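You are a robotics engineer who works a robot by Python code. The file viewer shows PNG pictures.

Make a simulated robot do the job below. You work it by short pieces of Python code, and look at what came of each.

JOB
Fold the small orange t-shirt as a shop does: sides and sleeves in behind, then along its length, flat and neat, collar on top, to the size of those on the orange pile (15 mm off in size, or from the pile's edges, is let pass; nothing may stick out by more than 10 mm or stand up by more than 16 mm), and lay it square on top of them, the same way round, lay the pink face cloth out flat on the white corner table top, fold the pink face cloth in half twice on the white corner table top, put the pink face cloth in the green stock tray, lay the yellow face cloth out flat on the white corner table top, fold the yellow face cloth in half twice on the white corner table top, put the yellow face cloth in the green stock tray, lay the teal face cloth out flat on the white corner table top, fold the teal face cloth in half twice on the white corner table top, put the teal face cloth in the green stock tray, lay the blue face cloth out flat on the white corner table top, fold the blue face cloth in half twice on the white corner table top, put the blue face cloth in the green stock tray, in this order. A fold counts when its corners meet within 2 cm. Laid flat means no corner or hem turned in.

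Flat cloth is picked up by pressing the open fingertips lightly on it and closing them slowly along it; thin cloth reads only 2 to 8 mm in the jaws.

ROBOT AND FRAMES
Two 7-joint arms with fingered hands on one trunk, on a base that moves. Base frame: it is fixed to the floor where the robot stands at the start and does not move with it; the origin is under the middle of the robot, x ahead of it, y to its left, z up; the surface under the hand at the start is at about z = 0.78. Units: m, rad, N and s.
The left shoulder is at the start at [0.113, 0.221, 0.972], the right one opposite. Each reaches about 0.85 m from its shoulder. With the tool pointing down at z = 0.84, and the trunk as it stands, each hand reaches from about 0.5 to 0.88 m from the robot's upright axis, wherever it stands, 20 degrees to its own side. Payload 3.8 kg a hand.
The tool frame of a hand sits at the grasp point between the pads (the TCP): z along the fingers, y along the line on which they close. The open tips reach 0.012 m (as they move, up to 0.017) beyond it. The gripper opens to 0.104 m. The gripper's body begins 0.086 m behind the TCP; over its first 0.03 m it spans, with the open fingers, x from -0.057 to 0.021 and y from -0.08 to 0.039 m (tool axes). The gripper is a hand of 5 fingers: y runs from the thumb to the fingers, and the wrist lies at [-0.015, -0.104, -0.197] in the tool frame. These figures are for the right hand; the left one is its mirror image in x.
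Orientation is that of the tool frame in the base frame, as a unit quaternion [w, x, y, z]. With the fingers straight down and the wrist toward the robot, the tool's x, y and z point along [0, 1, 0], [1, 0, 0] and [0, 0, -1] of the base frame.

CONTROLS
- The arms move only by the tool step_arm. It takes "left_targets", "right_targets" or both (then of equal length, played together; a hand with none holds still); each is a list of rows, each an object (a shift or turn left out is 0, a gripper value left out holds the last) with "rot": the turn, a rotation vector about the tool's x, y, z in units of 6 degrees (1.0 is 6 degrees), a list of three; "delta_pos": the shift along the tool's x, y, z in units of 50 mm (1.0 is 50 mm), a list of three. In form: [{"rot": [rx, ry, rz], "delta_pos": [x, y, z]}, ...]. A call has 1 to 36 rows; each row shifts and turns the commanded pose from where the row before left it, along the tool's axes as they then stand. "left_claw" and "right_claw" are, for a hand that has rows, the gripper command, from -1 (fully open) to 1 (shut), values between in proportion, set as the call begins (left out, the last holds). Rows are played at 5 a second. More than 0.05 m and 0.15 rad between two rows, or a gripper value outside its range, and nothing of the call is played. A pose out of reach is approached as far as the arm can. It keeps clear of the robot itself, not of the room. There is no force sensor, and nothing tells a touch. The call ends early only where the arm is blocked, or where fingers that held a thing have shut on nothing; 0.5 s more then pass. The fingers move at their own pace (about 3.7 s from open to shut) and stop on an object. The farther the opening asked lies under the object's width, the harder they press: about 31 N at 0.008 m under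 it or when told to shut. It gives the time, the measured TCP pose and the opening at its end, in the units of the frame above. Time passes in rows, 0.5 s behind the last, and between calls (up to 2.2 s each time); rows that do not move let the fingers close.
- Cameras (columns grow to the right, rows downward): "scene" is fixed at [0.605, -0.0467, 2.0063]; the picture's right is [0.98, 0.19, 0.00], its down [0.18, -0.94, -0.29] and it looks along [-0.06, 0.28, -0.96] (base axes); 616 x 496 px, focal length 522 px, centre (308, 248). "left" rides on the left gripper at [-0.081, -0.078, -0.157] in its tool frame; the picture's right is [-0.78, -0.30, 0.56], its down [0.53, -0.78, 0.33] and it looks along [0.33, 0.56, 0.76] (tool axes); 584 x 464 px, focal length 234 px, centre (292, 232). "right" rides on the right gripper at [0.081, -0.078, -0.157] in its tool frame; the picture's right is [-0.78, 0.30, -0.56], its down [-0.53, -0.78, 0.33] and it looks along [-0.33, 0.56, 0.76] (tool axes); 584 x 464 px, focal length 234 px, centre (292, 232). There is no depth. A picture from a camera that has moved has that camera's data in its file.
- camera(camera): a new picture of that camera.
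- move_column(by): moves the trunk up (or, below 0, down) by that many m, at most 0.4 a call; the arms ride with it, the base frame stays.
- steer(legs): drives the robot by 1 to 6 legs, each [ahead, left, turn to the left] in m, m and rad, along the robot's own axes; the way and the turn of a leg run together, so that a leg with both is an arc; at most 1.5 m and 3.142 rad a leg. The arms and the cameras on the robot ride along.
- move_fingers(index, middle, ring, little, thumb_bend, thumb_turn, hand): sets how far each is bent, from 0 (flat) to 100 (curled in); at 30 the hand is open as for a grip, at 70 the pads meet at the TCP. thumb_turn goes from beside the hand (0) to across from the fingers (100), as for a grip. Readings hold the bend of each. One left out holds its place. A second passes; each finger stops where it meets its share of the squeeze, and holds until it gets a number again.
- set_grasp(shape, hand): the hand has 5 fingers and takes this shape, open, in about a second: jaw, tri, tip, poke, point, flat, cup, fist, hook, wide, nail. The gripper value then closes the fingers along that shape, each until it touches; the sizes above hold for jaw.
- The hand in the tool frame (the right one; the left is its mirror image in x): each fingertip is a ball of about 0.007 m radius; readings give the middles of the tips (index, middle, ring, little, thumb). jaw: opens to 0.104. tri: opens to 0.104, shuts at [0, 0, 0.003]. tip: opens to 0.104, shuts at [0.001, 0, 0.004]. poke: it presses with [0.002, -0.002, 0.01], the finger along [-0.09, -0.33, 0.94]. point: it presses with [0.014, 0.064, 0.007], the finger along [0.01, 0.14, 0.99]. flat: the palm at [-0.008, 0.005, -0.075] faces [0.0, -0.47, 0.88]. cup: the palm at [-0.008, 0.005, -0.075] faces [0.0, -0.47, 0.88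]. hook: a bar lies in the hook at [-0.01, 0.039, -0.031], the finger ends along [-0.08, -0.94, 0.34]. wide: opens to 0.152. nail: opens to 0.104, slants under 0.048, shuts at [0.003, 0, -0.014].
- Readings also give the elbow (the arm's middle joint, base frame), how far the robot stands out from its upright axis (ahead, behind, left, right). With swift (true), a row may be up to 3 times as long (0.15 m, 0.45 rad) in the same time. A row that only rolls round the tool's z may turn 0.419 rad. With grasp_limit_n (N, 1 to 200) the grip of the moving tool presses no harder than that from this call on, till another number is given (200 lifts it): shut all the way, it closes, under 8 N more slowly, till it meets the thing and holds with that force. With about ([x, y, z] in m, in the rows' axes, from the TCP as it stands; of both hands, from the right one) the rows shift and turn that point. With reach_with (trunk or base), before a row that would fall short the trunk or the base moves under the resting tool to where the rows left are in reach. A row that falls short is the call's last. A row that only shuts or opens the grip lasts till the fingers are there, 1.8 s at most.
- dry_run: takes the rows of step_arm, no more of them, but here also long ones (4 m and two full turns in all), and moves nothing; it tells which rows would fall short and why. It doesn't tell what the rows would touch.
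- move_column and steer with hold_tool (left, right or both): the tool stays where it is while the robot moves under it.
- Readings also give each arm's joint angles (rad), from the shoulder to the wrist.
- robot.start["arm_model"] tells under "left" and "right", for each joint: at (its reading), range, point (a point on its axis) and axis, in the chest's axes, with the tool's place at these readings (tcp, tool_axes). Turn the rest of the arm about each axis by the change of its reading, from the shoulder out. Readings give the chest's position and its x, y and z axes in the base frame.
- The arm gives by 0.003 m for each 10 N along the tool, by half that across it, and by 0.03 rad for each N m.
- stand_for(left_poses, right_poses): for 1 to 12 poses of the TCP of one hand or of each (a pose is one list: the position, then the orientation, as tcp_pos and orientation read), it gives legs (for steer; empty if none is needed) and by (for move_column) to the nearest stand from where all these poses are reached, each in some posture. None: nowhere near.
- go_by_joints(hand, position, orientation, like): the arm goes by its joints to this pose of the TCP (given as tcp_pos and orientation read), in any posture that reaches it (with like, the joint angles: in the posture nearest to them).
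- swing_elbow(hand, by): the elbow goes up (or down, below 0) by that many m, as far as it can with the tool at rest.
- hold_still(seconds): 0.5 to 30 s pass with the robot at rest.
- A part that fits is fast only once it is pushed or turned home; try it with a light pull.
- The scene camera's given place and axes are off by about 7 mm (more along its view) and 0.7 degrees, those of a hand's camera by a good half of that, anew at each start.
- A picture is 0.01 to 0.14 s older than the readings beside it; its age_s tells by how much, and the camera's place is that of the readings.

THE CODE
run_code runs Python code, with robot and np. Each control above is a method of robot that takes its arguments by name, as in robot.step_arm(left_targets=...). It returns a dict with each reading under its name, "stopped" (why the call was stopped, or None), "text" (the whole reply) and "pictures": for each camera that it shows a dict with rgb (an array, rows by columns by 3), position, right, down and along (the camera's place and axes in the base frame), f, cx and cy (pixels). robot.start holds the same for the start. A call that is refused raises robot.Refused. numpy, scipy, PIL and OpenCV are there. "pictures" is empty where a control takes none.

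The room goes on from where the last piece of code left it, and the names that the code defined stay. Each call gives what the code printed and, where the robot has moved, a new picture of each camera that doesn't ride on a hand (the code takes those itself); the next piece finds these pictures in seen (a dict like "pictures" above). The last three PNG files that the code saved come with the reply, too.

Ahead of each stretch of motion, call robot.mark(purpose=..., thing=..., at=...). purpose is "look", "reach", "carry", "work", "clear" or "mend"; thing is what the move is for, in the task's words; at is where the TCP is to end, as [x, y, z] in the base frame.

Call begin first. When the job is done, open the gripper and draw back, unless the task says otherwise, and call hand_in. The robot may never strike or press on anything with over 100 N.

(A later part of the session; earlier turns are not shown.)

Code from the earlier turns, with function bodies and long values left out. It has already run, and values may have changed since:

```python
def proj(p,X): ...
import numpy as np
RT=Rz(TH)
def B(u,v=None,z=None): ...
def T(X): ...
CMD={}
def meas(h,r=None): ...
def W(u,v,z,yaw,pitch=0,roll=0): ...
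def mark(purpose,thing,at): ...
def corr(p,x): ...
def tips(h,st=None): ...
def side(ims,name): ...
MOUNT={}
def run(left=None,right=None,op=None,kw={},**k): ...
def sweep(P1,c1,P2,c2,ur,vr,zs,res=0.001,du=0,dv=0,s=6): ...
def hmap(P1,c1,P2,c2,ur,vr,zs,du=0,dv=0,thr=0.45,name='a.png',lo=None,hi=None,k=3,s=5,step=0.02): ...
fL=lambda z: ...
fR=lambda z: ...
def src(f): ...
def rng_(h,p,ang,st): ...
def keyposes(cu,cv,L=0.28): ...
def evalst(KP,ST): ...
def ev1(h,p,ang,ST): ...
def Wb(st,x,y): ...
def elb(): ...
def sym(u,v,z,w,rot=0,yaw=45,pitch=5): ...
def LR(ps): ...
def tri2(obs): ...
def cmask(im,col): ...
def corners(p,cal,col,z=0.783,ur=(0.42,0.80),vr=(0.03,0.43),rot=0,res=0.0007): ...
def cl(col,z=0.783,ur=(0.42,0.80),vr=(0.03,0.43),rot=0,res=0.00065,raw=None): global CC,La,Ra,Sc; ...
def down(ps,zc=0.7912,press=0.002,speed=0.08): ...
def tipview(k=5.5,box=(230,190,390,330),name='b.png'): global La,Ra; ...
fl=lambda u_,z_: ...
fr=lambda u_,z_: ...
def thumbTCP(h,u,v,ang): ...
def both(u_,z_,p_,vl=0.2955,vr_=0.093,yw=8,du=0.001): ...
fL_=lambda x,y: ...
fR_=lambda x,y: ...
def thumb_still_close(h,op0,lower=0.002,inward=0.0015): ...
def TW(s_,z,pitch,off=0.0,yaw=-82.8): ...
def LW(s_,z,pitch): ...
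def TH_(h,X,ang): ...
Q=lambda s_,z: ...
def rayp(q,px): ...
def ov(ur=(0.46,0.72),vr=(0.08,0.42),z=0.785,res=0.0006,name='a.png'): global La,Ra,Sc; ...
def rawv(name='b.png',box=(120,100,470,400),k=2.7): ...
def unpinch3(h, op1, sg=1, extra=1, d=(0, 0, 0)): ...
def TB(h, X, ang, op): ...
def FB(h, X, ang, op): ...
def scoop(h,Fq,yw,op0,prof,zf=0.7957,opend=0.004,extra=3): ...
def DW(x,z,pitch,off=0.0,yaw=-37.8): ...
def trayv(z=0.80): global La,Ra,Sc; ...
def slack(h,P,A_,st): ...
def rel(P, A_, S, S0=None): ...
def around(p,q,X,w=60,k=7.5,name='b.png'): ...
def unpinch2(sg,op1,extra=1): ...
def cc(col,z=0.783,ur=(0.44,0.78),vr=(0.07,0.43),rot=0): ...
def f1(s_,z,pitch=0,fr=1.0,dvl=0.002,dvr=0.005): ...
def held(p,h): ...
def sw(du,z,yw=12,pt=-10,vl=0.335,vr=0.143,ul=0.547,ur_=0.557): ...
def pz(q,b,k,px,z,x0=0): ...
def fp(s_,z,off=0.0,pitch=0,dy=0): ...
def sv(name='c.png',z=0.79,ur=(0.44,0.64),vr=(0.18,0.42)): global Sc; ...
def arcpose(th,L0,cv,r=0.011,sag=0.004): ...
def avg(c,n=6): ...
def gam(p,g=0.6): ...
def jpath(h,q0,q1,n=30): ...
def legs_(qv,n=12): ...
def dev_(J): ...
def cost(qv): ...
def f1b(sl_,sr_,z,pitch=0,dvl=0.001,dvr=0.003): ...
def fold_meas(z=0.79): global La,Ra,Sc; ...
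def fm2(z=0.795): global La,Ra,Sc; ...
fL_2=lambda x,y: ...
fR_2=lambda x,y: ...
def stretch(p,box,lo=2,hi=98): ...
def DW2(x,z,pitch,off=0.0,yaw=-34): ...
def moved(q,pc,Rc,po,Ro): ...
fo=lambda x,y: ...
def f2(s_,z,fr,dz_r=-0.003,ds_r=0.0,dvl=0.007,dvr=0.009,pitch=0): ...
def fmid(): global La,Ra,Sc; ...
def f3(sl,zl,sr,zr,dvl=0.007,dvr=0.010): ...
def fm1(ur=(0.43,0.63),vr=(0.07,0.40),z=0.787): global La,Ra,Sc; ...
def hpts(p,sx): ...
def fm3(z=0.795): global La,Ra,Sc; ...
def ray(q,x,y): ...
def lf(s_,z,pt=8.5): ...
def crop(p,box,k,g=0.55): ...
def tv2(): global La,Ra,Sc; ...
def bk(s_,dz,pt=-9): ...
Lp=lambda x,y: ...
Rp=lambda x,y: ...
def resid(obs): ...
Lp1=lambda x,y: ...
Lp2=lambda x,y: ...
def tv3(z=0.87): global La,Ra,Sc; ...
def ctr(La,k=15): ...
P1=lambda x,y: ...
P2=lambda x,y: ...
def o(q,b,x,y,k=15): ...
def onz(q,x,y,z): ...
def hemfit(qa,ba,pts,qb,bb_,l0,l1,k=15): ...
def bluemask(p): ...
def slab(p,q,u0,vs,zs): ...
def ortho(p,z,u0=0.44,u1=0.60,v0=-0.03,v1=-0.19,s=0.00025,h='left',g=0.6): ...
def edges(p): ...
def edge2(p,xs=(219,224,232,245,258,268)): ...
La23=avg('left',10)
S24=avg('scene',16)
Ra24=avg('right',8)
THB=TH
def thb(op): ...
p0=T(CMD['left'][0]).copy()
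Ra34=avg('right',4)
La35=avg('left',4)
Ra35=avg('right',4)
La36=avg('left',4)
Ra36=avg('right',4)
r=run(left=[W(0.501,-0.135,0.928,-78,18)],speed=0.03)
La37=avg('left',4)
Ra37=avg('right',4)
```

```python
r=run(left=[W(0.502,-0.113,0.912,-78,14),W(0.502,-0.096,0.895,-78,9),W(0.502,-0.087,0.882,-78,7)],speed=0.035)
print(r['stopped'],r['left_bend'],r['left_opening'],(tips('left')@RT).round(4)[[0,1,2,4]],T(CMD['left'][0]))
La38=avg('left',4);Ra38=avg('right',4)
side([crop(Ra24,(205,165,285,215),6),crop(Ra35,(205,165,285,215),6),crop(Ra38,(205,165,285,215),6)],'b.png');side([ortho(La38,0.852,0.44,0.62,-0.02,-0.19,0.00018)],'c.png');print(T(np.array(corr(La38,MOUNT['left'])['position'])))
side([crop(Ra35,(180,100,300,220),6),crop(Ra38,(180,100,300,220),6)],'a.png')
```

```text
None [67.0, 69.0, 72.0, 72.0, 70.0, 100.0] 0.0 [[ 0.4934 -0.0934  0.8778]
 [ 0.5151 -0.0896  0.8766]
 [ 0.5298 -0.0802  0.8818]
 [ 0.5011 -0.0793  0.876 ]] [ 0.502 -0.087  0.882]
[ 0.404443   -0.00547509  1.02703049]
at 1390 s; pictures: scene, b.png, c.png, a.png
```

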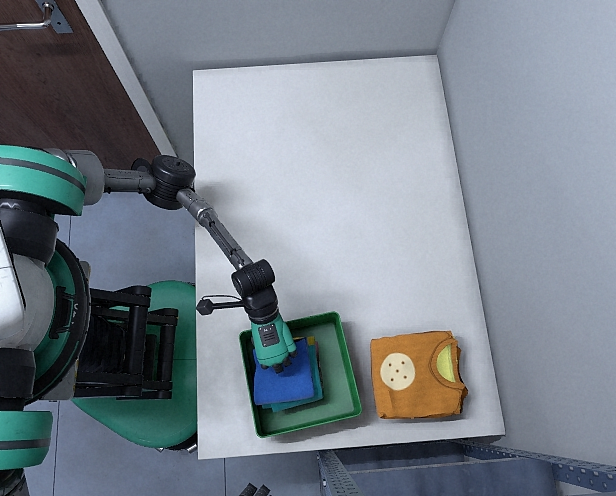

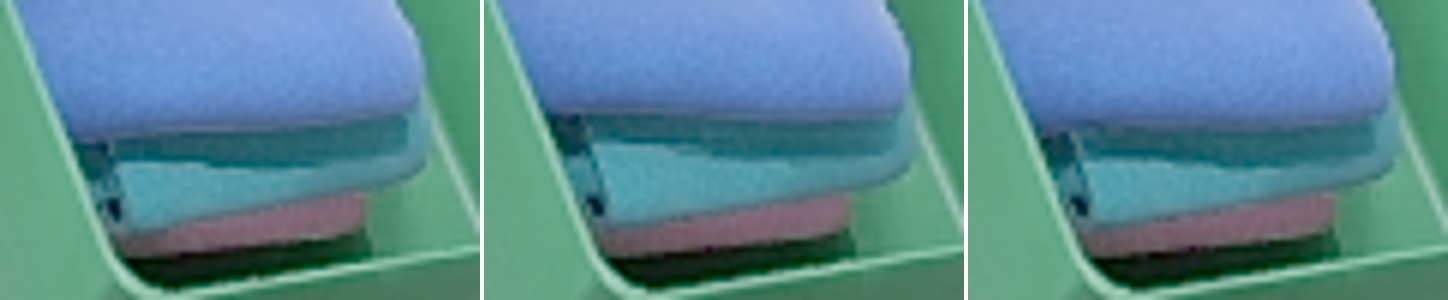

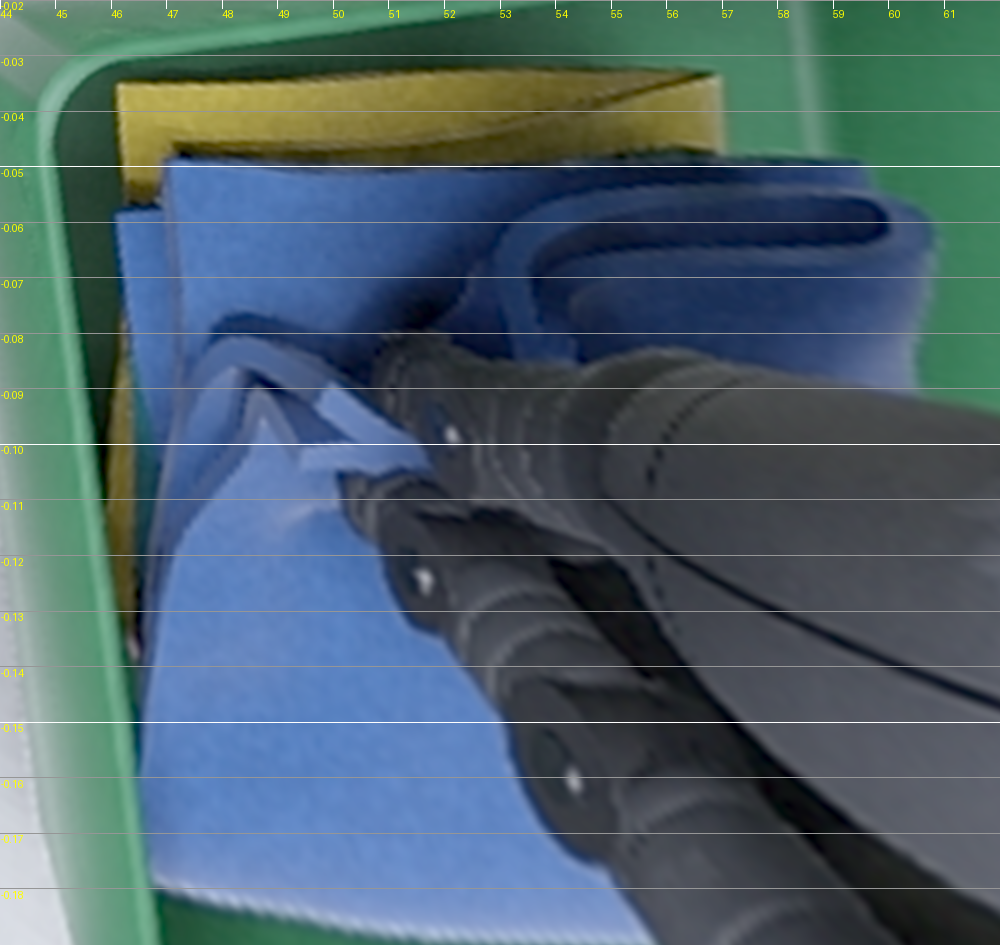

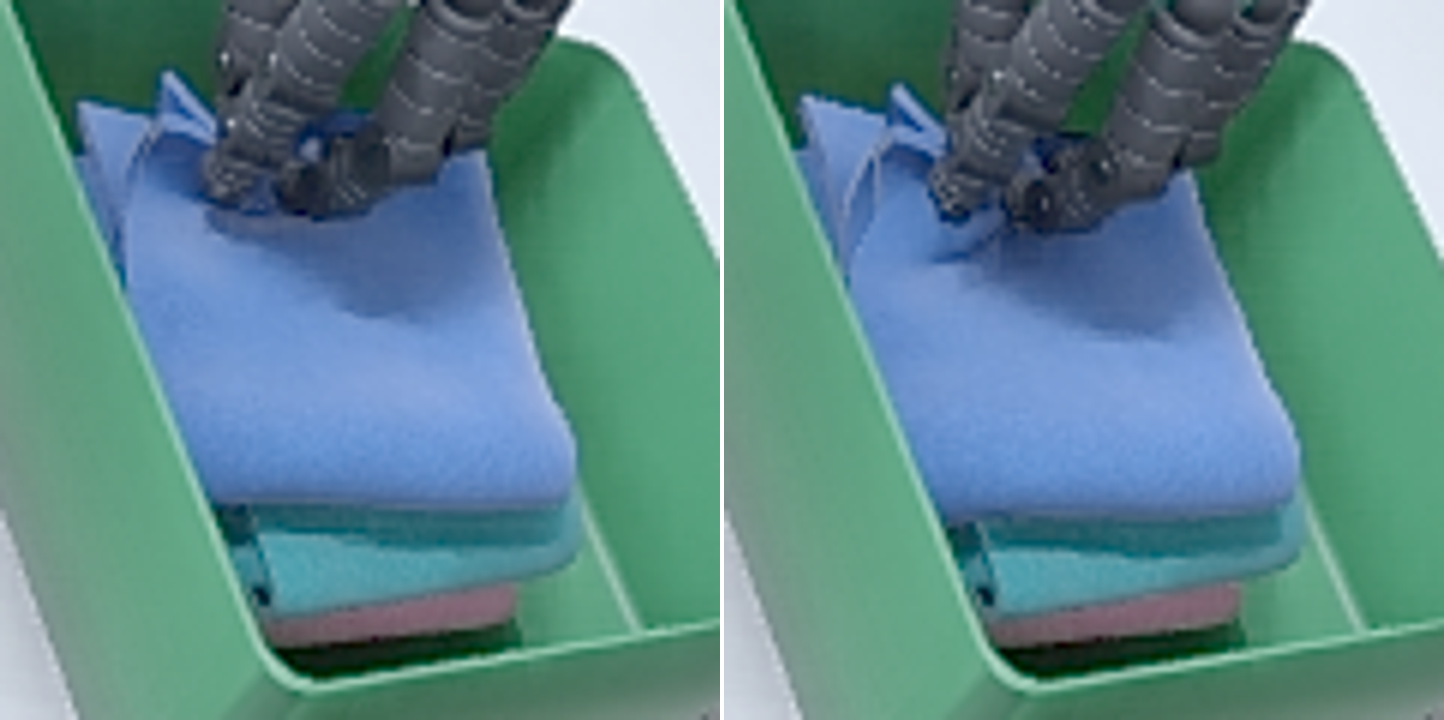

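```python
r=run(left=[W(0.510,-0.087,0.8805,-78,7)],speed=0.014)
print(r['stopped'],r['left_bend'],r['left_opening'],(tips('left')@RT).round(4)[[0,1,2,4]],T(CMD['left'][0]))
La39=avg('left',4);Ra39=avg('right',4);S39=avg('scene',8)
side([crop(Ra24,(205,165,285,215),6),crop(Ra38,(205,165,285,215),6),crop(Ra39,(205,165,285,215),6)],'b.png');side([ortho(La39,0.852,0.44,0.63,-0.02,-0.19,0.00018)],'c.png');print(T(np.array(corr(La39,MOUNT['left'])['position'])))
side([crop(S24,(240,325,335,420),7,0.7),crop(S39,(240,325,335,420),7,0.7)],'a.png')
```

```text
None [67.0, 69.0, 72.0, 72.0, 70.0, 100.0] 0.0 [[ 0.5005 -0.0939  0.8769]
 [ 0.5222 -0.0901  0.8757]
 [ 0.5369 -0.0807  0.8809]
 [ 0.5082 -0.0799  0.8751]] [ 0.51   -0.087   0.8805]
[ 0.4118799  -0.00597996  1.02623275]
at 1391 s; pictures: scene, b.png, c.png, a.png
```

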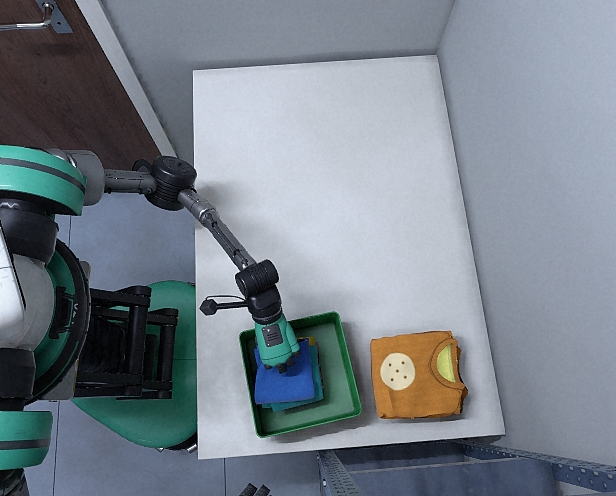

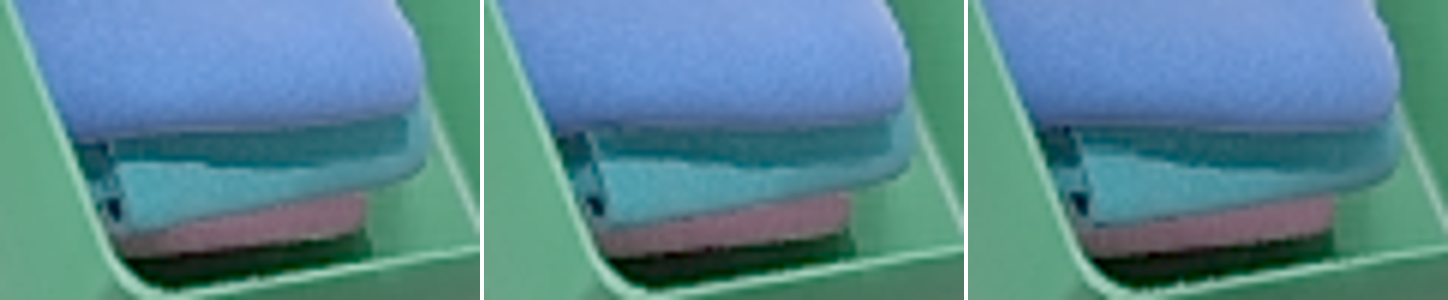

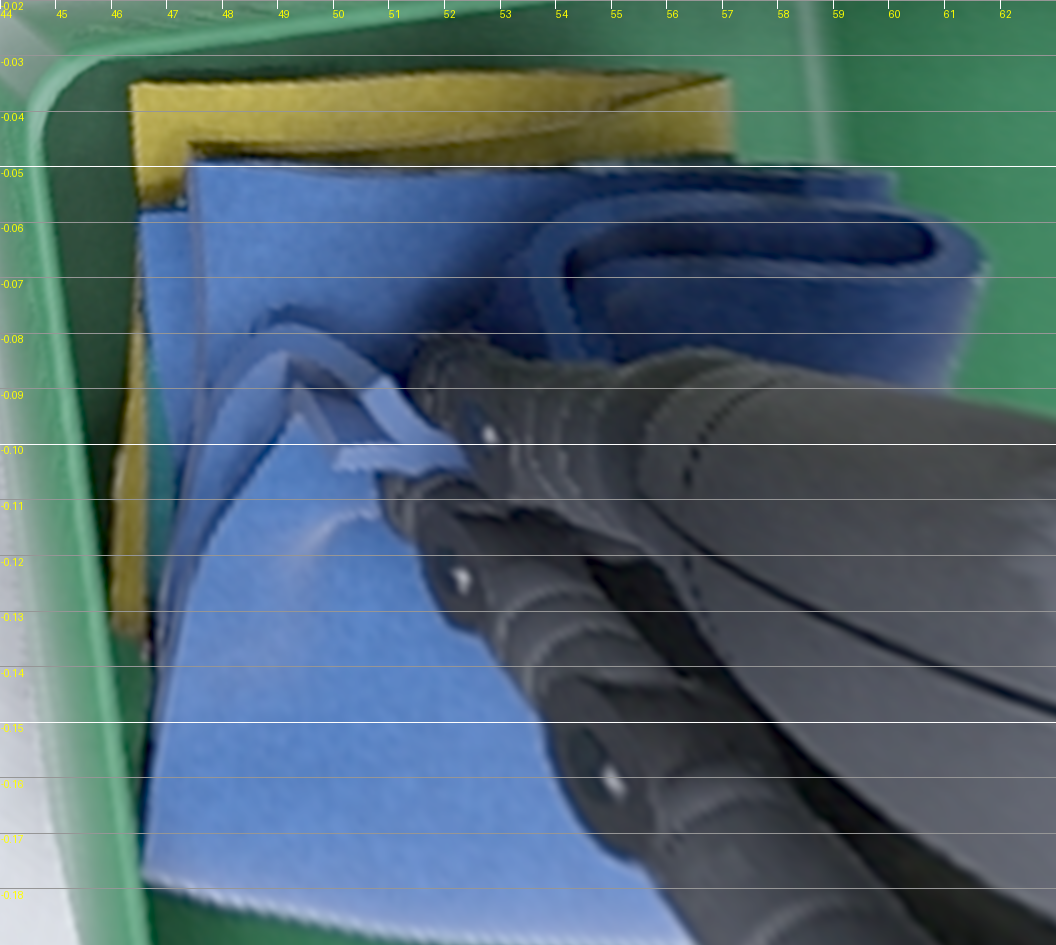

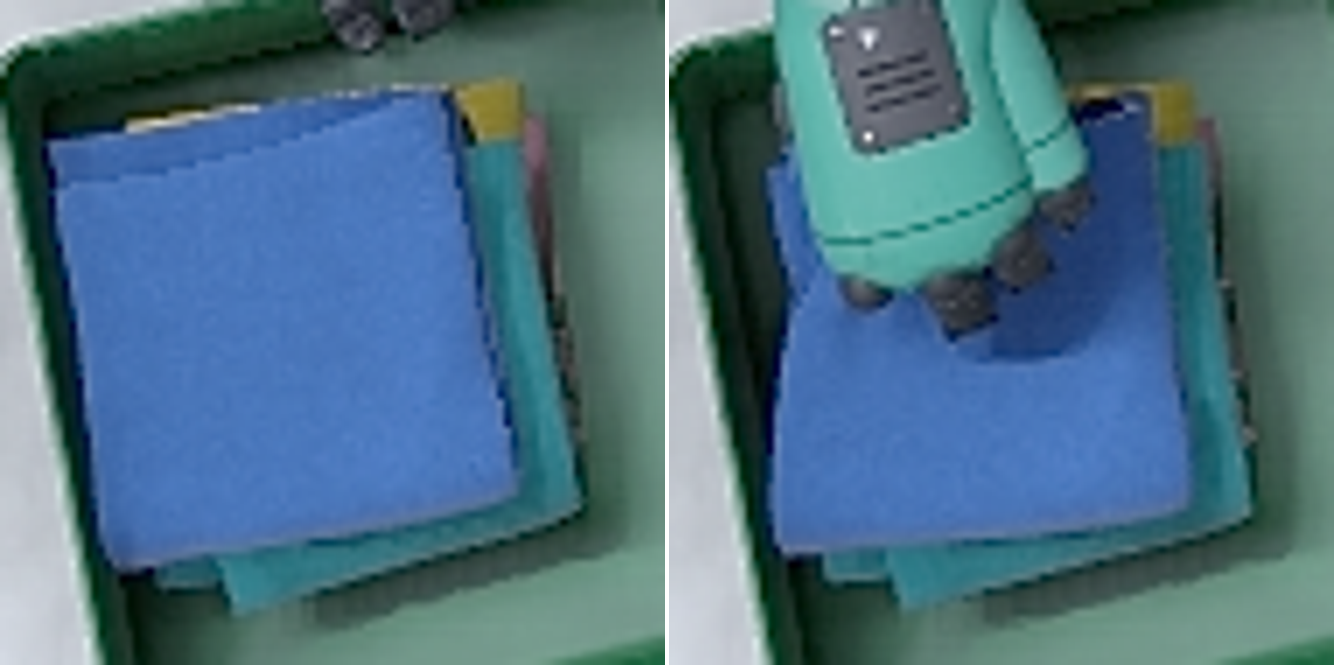

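```python
mark('clear','blue face cloth',W(0.515,-0.075,0.915,-78,10))
r=unpinch3('left',0.034,d=(-0.003,0,0.003))
p=T(CMD['left'][0]);print(p,r['left_bend'])
La40=avg('left',1)
r=run(left=[W(p[0],p[1]+0.003,p[2]+0.012,-78,8),W(0.515,-0.078,0.915,-78,10)],speed=0.05)
print(r['left_bend'],r['left_opening'])
La41=avg('left',6);Ra41=avg('right',6);S41=avg('scene',8)
q41,b41=ctr(La41);side([crop(La41,(b41[0]-80,b41[1]-60,b41[2]+20,b41[3]+20),6.5)],'a.png')
side([crop(Ra24,(180,100,300,220),6),crop(Ra41,(180,100,300,220),6)],'b.png');side([ortho(La41,0.852,0.44,0.63,-0.02,-0.12,0.00018)],'c.png');print(T(np.array(q41['position'])))
```

```text
[ 0.50380139 -0.07195172  0.88161103] [57.0, 57.0, 57.0, 57.0, 57.0, 100.0]
[57.0, 57.0, 57.0, 57.0, 57.0, 100.0] 0.034
[0.4157968  0.01016031 1.05462028]
at 1394 s; pictures: scene, a.png, b.png, c.png
```

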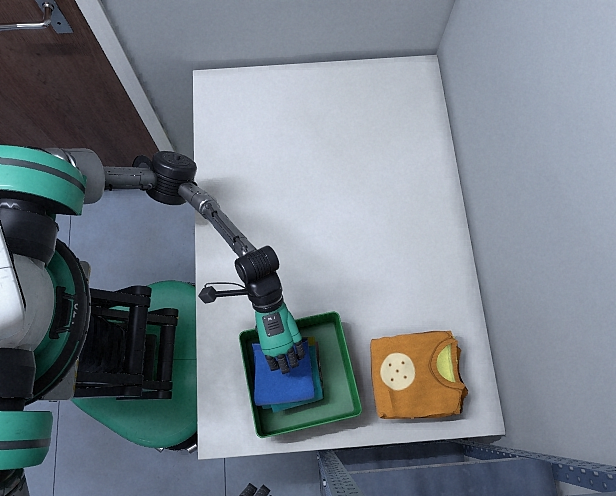

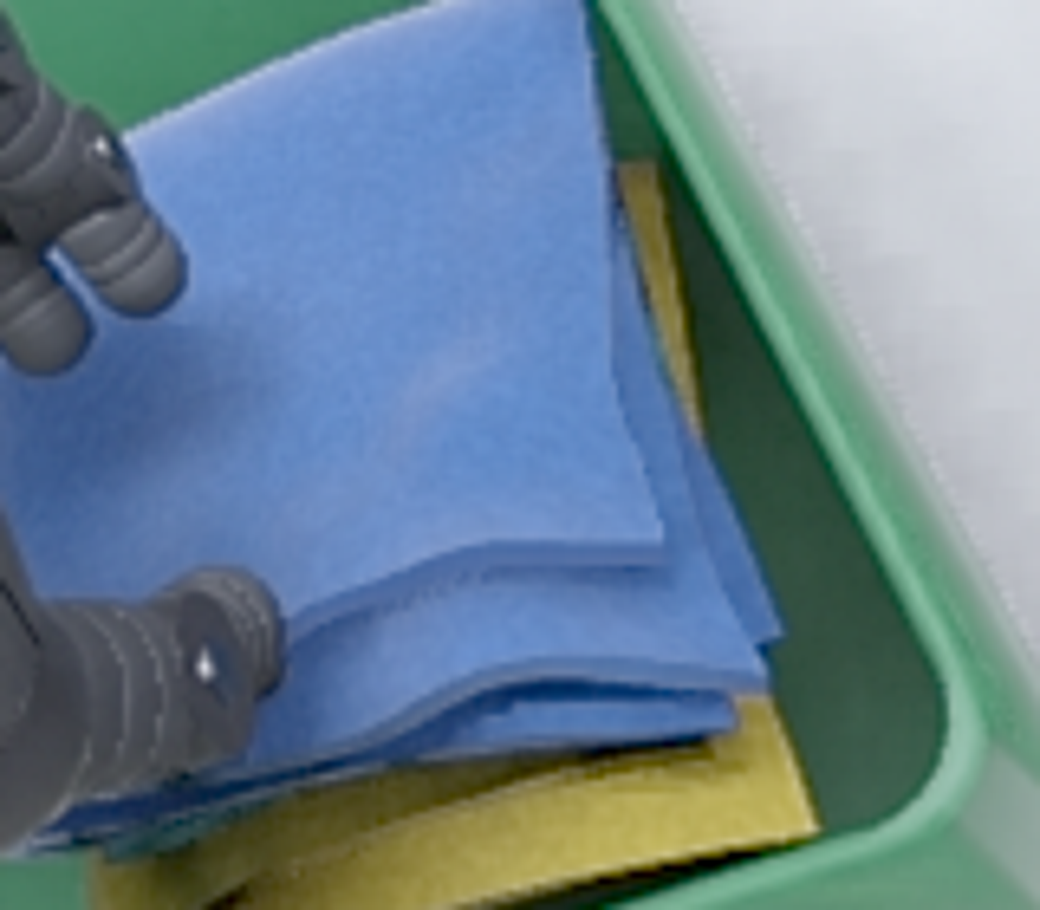

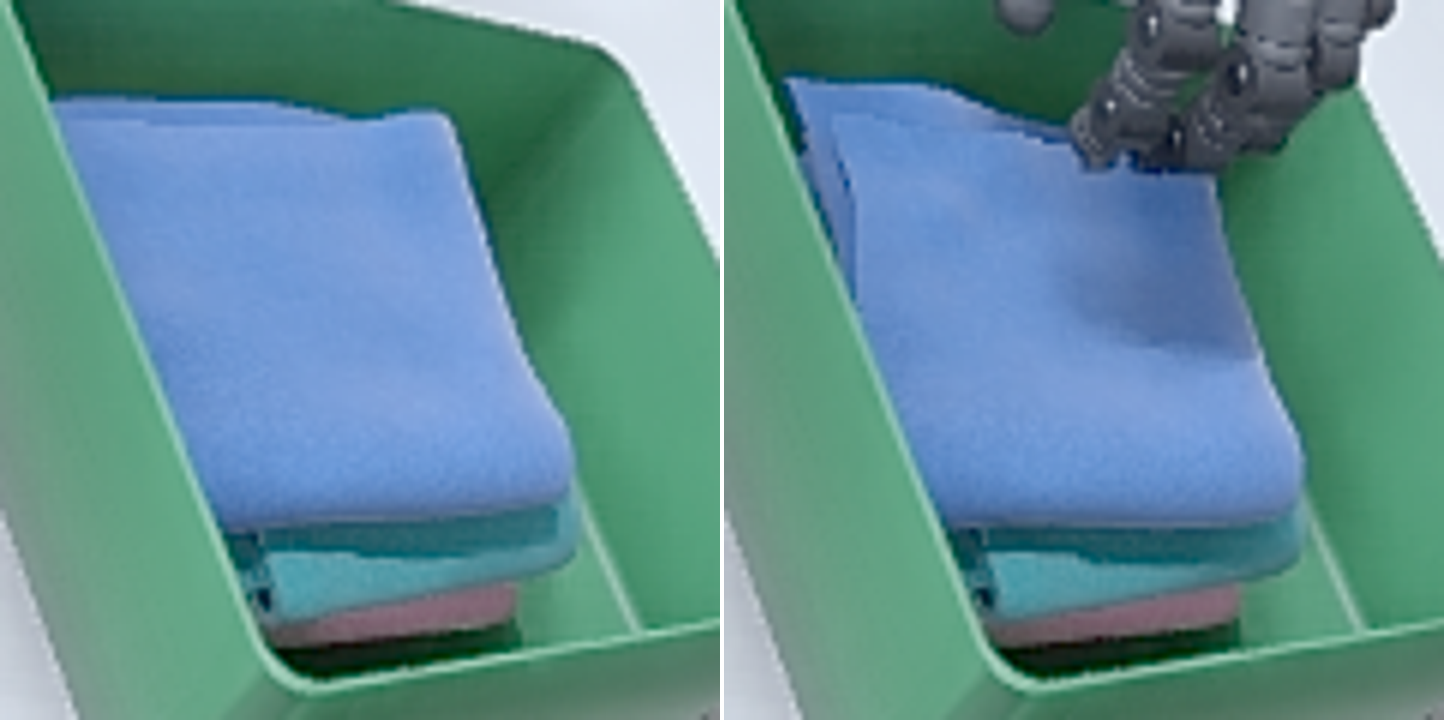

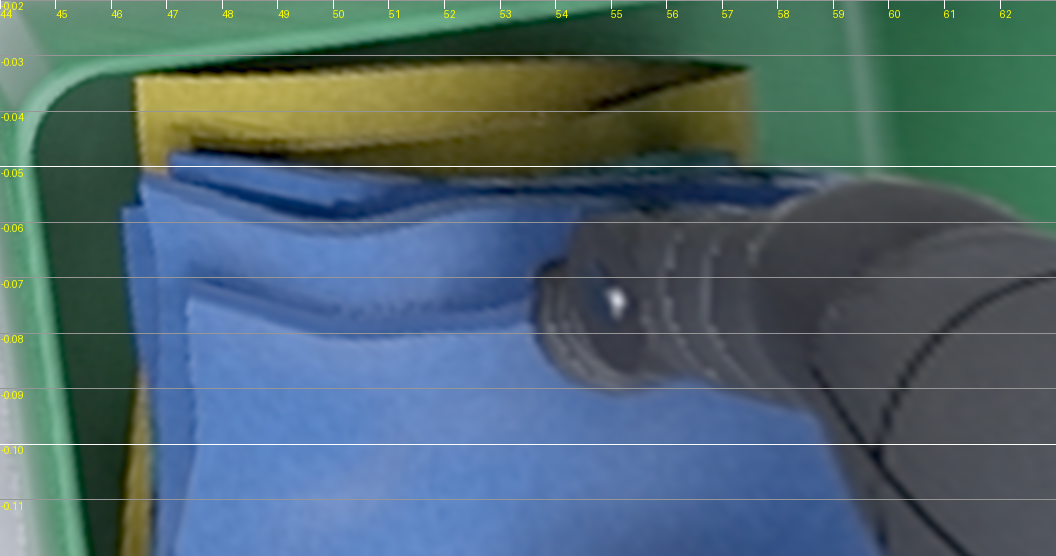

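```python
qr41=corr(Ra41,MOUNT['right']);tp=tips('left');bl=(b41[0]-80,b41[1]-60)
side([crop(La41,(b41[0]+5,b41[1]+10,b41[0]+55,b41[1]+65),16)],'a.png');side([crop(Ra41,(185,105,215,135),28,0.5)],'b.png');side([crop(S41,(244,333,272,361),28,0.6)],'c.png')
print(((np.array(proj(qr41,tp[4]))[:2]-[180,100]+0.5)*6).round())
```

```text
[325.  12.]
at 1394 s; pictures: a.png, b.png, c.png
```

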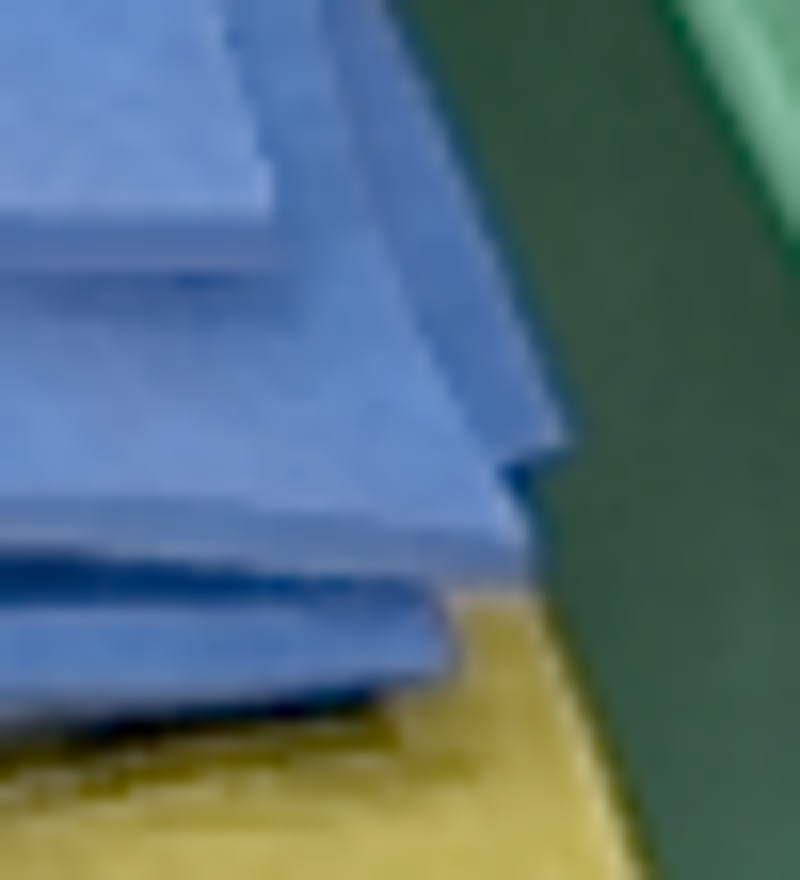

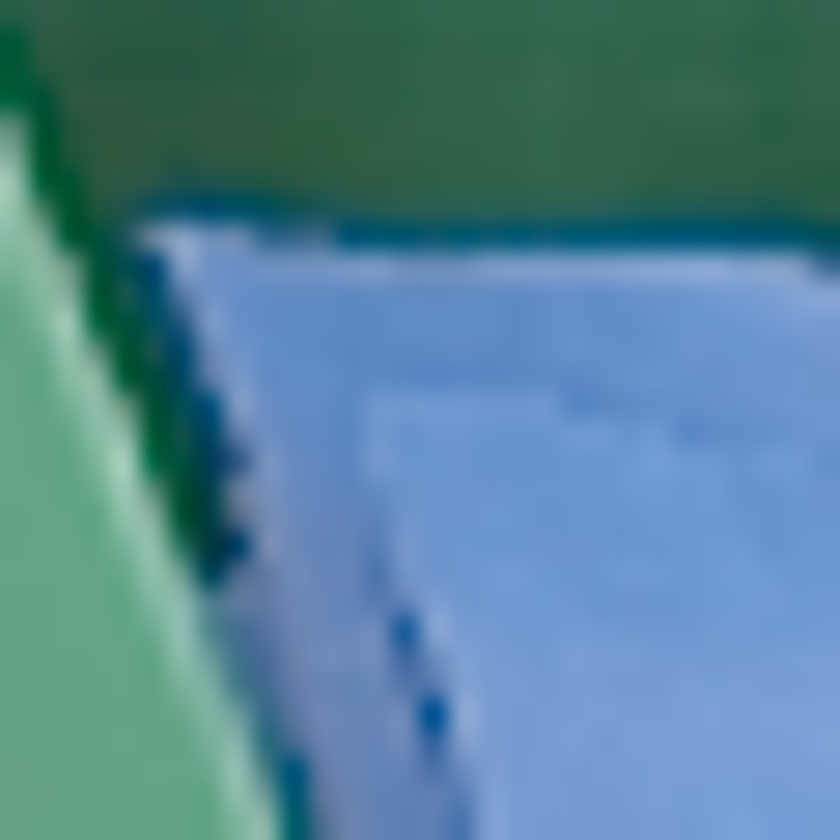

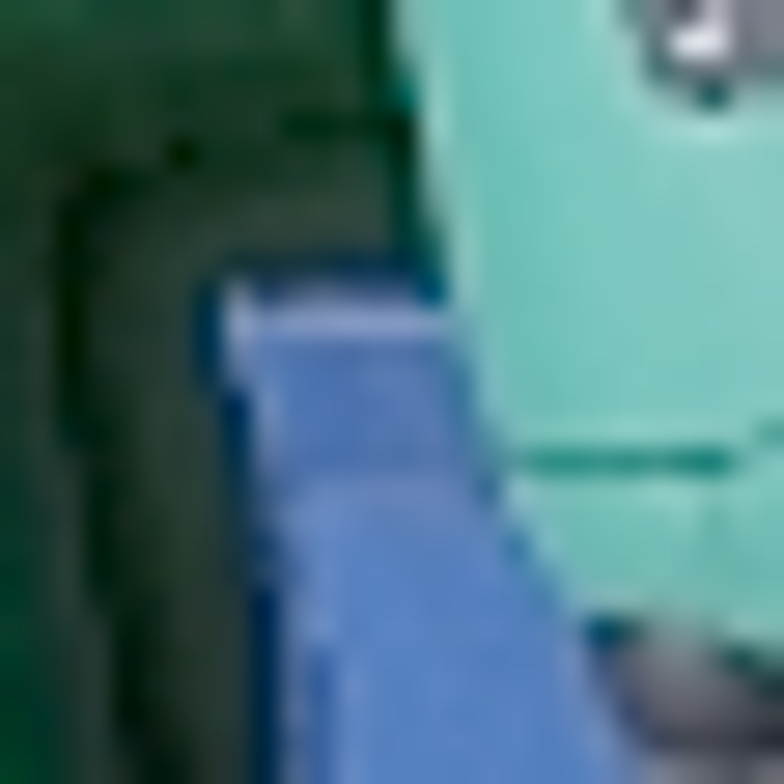

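```python
def oR(q,b,x,y,k): return (q,b[0]+x/k-0.5+3.85,b[1]+y/k-0.5+1.55)
bl=(b41[0]+5,b41[1]+10)
P4=resid([o(q41,bl,272,213,16),oR(qr41,(185,105),365,392,28)]);P3=resid([o(q41,bl,527,540,16),oR(qr41,(185,105),135,218,28)])
print(P4,P3)
q38=corr(La38,MOUNT['left']);qr38=corr(Ra38,MOUNT['right'])
def oo(q,u,v,z=0.852):
    c=proj(q,B(np.array([u,v,z])));return (q,c[0],c[1])
P2=resid([oo(q38,0.4695,-0.0487),oR(qr38,(180,100),801-724,97,6)]);P1=resid([oo(q38,0.461,-0.0585),oR(qr38,(180,100),793-724,151,6)]);print('earlier L2,L1',P2,P1)
Q2=onz(q41,*o(q41,bl,455,672,16)[1:],P2[0][2]);Q1=onz(q41,*o(q41,bl,570,442,16)[1:],P1[0][2]);print(Q2,Q1)
def pairs(Ps):
    for i in range(4):
        for j in range(i+1,4): print(f'L{i+1}-L{j+1}',round(float(np.linalg.norm((Ps[i]-Ps[j])[:2])),4),round(float(np.linalg.norm(Ps[i]-Ps[j])),4))
pairs([Q1,Q2,P3[0],P4[0]])
```

```text
(array([ 0.46947183, -0.06725173,  0.86740807]), [5.67182874573177e-05, 5.671828745729548e-05]) (array([ 0.46251253, -0.05041474,  0.86009126]), [0.0007432359315452173, 0.0007432359315450254])
earlier L2,L1 (array([ 0.46893038, -0.04844921,  0.85286961]), [0.00023149758931981712, 0.00023149758931961917]) (array([ 0.46482111, -0.06091661,  0.84494081]), [0.0014717848655314983, 0.0014717848655315321])
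[ 0.47029675 -0.04720545  0.85286961] [ 0.46339793 -0.05982507  0.84494081]
L1-L2 0.0144 0.0164
L1-L3 0.0095 0.0179
L1-L4 0.0096 0.0244
L2-L3 0.0084 0.0111
L2-L4 0.0201 0.0248
L3-L4 0.0182 0.0196
at 1394 s; pictures: none, as the robot has not moved
```

```python
side([crop(Ra41,(185,105,255,135),18,0.5)],'b.png')
def hem2(q,pts,qr,poly):
    poly=np.array(poly,float)
    for (uu,vv) in pts:
        c=proj(q,B(np.array([uu,vv,0.852])));best=None
        for z in np.arange(0.85,0.895,0.0005):
            X=onz(q,c[0],c[1],z);d=np.array(proj(qr,B(X)))[:2]-[3.85,1.55]
            e=abs(np.interp(d[0],poly[:,0],poly[:,1])-d[1])
            if best is None or e<best[0]: best=(e,X)
        print((uu,vv),best[1].round(4))
cv=lambda L:[(180+(x-724)/6-0.5,100+y/6-0.5) for x,y in L]
print('L3');hem2(q41,[(0.475,-0.057),(0.487,-0.0605),(0.50,-0.0625),(0.515,-0.060),(0.53,-0.057)],qr41,cv([(786,77),(830,83),(880,84),(925,84),(960,95),(1000,113),(1060,124)]))
print('L4');hem2(q41,[(0.48,-0.075),(0.49,-0.078),(0.503,-0.081),(0.52,-0.080),(0.535,-0.0785)],qr41,cv([(832,114),(870,119),(920,122),(960,120),(1000,126),(1060,137)]))
```

```text
L3
(0.475, -0.057) [ 0.4715 -0.053   0.864 ]
(0.487, -0.0605) [ 0.4812 -0.0547  0.8685]
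(0.5, -0.0625) [ 0.4915 -0.0551  0.8725]
(0.515, -0.06) [ 0.5055 -0.0532  0.8715]
(0.53, -0.057) [ 0.5213 -0.0519  0.8675]
L4
(0.48, -0.075) [ 0.4746 -0.0679  0.869 ]
(0.49, -0.078) [ 0.4827 -0.0693  0.872 ]
(0.503, -0.081) [ 0.4929 -0.0704  0.8755]
(0.52, -0.08) [ 0.5069 -0.0687  0.8775]
(0.535, -0.0785) [ 0.52   -0.0673  0.8775]
at 1394 s; pictures: b.png
```

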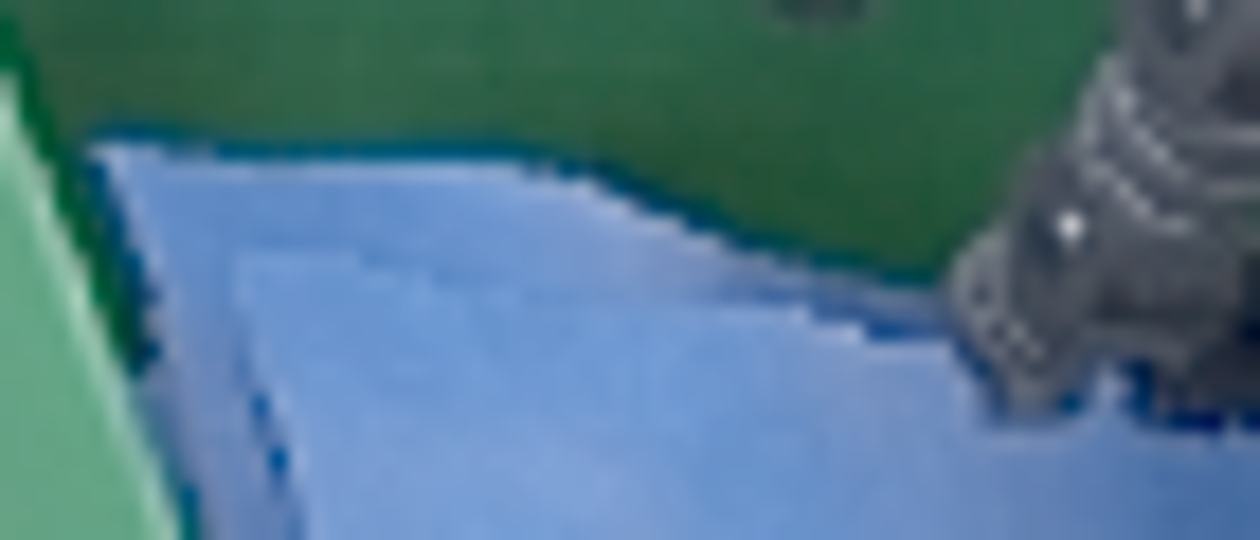

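```python
mark('mend','blue face cloth',W(0.503,-0.082,0.88,-78,5))
E=meas('left')[0]-CMD['left'][0]
r=run(left=[THB((0.501,-0.0585,0.890),(-78,13,0),thb(0.026),E),THB((0.500,-0.0585,0.8665),(-78,13,0),thb(0.026),E)],speed=0.04,op={'left':0.026})
print(r['stopped'],r['left_bend'],r['left_opening'],(tips('left')@RT).round(4)[[0,1,2,4]])
La42=avg('left',4);Ra42=avg('right',4)
q42,b42=ctr(La42);side([crop(La42,(b42[0]-80,b42[1]-60,b42[2]+20,b42[3]+20),6.5)],'a.png');side([crop(Ra42,(185,90,275,170),10)],'b.png');side([ortho(La42,0.852,0.44,0.63,-0.02,-0.12,0.00018)],'c.png');print(T(np.array(q42['position'])))
```

```text
None [60.0, 60.0, 60.0, 60.0, 60.0, 100.0] 0.0264 [[ 0.5019 -0.099   0.8749]
 [ 0.5172 -0.095   0.8737]
 [ 0.5349 -0.0918  0.8783]
 [ 0.4994 -0.0577  0.8657]]
[0.4025524  0.0179713  1.00710695]
at 1396 s; pictures: scene, a.png, b.png, c.png
```

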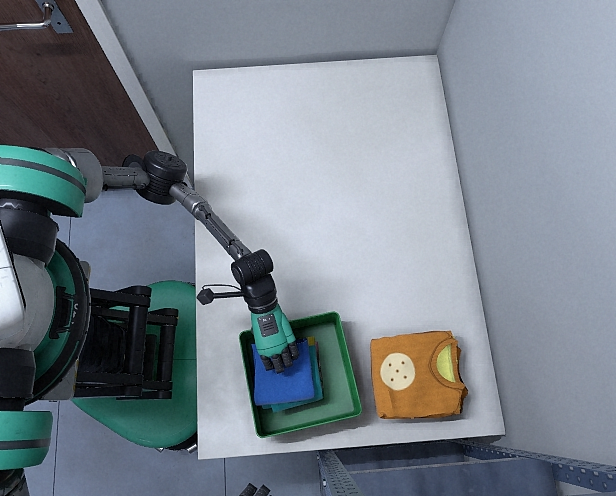

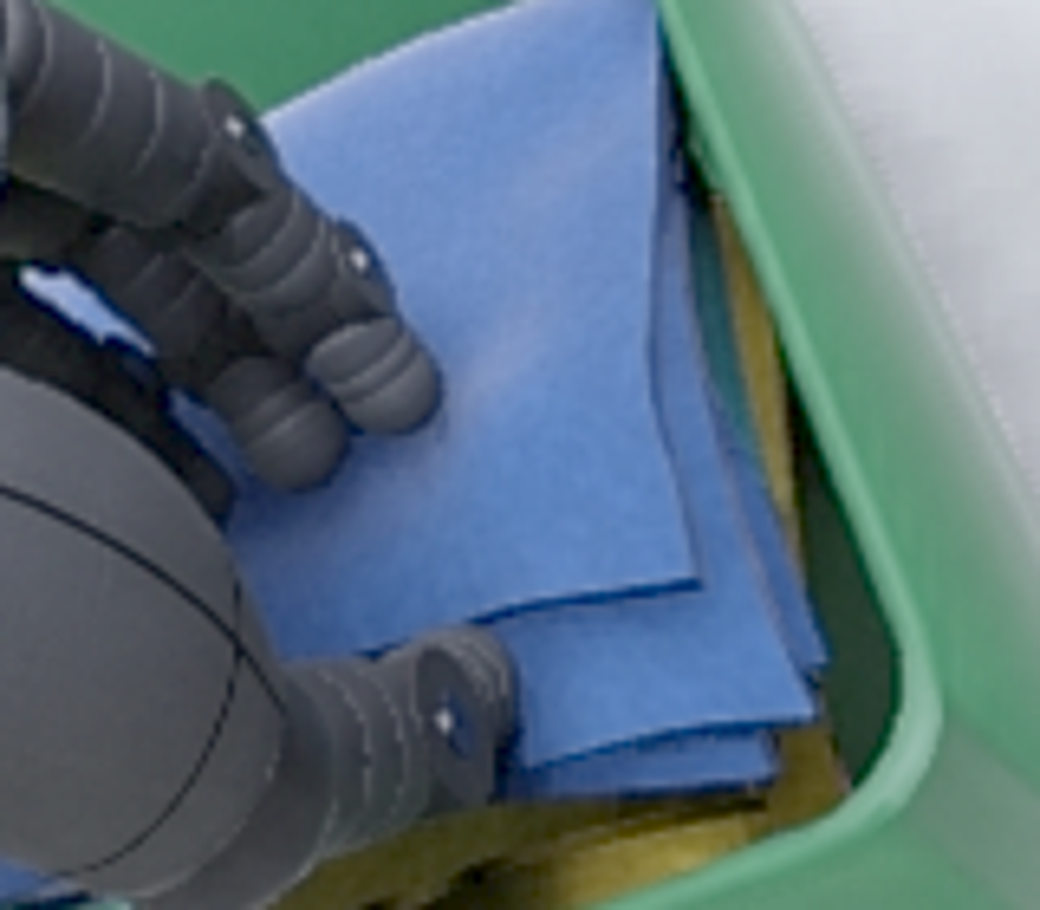

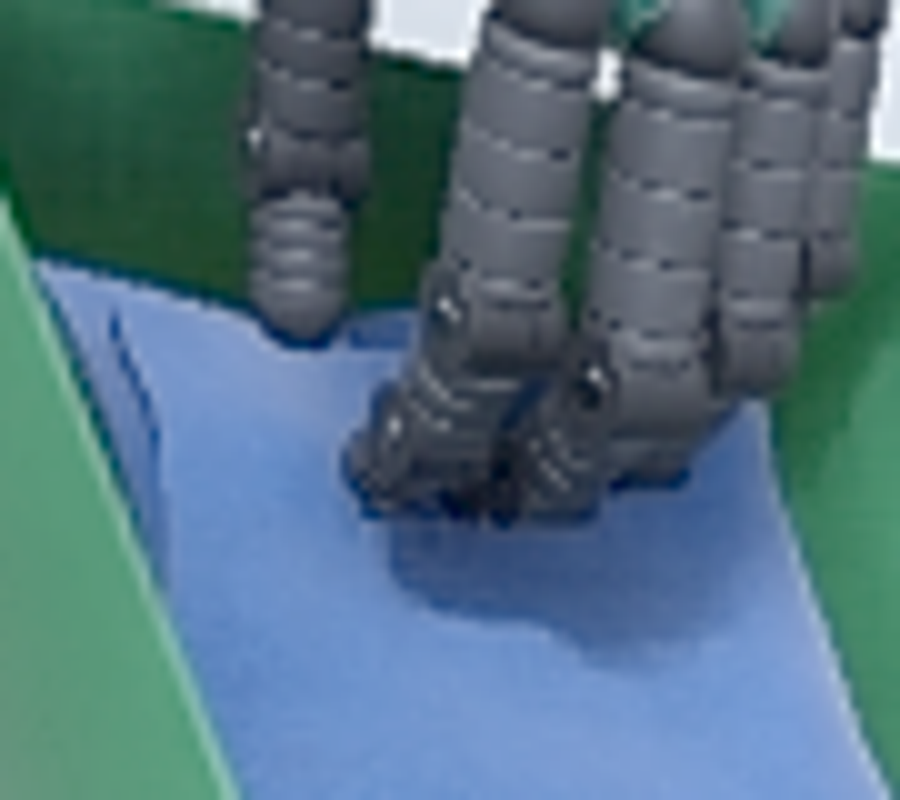

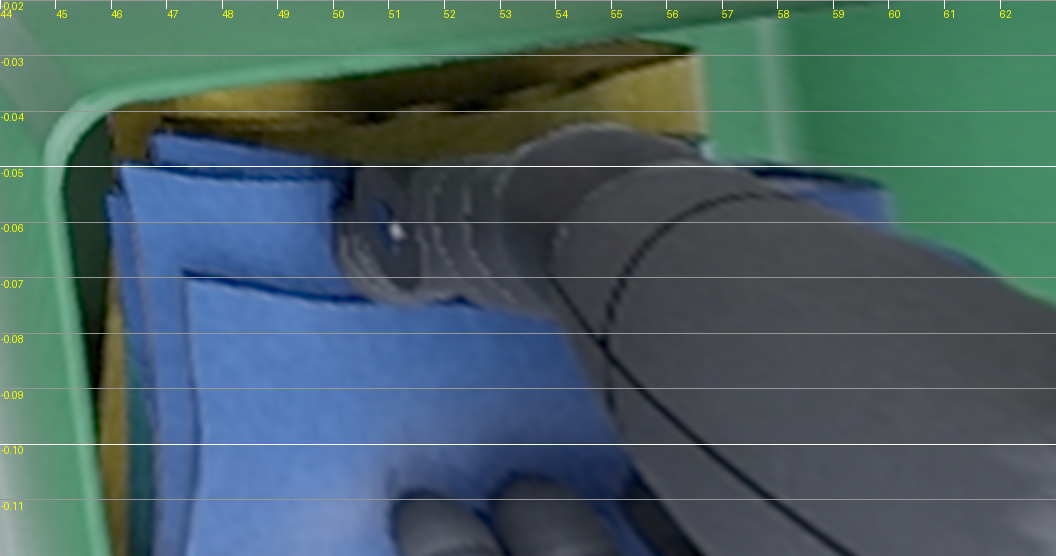

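```python
r=run(left=[THB((0.501,-0.0550,0.8655),(-78,10,0),thb(0.026),E)],speed=0.012)
print(r['stopped'],r['left_bend'],r['left_opening'],(tips('left')@RT).round(4)[[0,1,2,4]])
La43=avg('left',4);Ra43=avg('right',4)
q43,b43=ctr(La43);side([crop(La43,(b43[0]-50,b43[1]-20,b43[2]+10,b43[3]+10),10)],'a.png');side([crop(Ra42,(195,105,245,140),14),crop(Ra43,(195,105,245,140),14)],'b.png')
```

```text
None [60.0, 60.0, 60.0, 60.0, 60.0, 100.0] 0.0264 [[ 0.5035 -0.0965  0.8721]
 [ 0.5193 -0.0946  0.8714]
 [ 0.5366 -0.0895  0.8754]
 [ 0.501  -0.0548  0.8647]]
at 1396 s; pictures: scene, a.png, b.png
```

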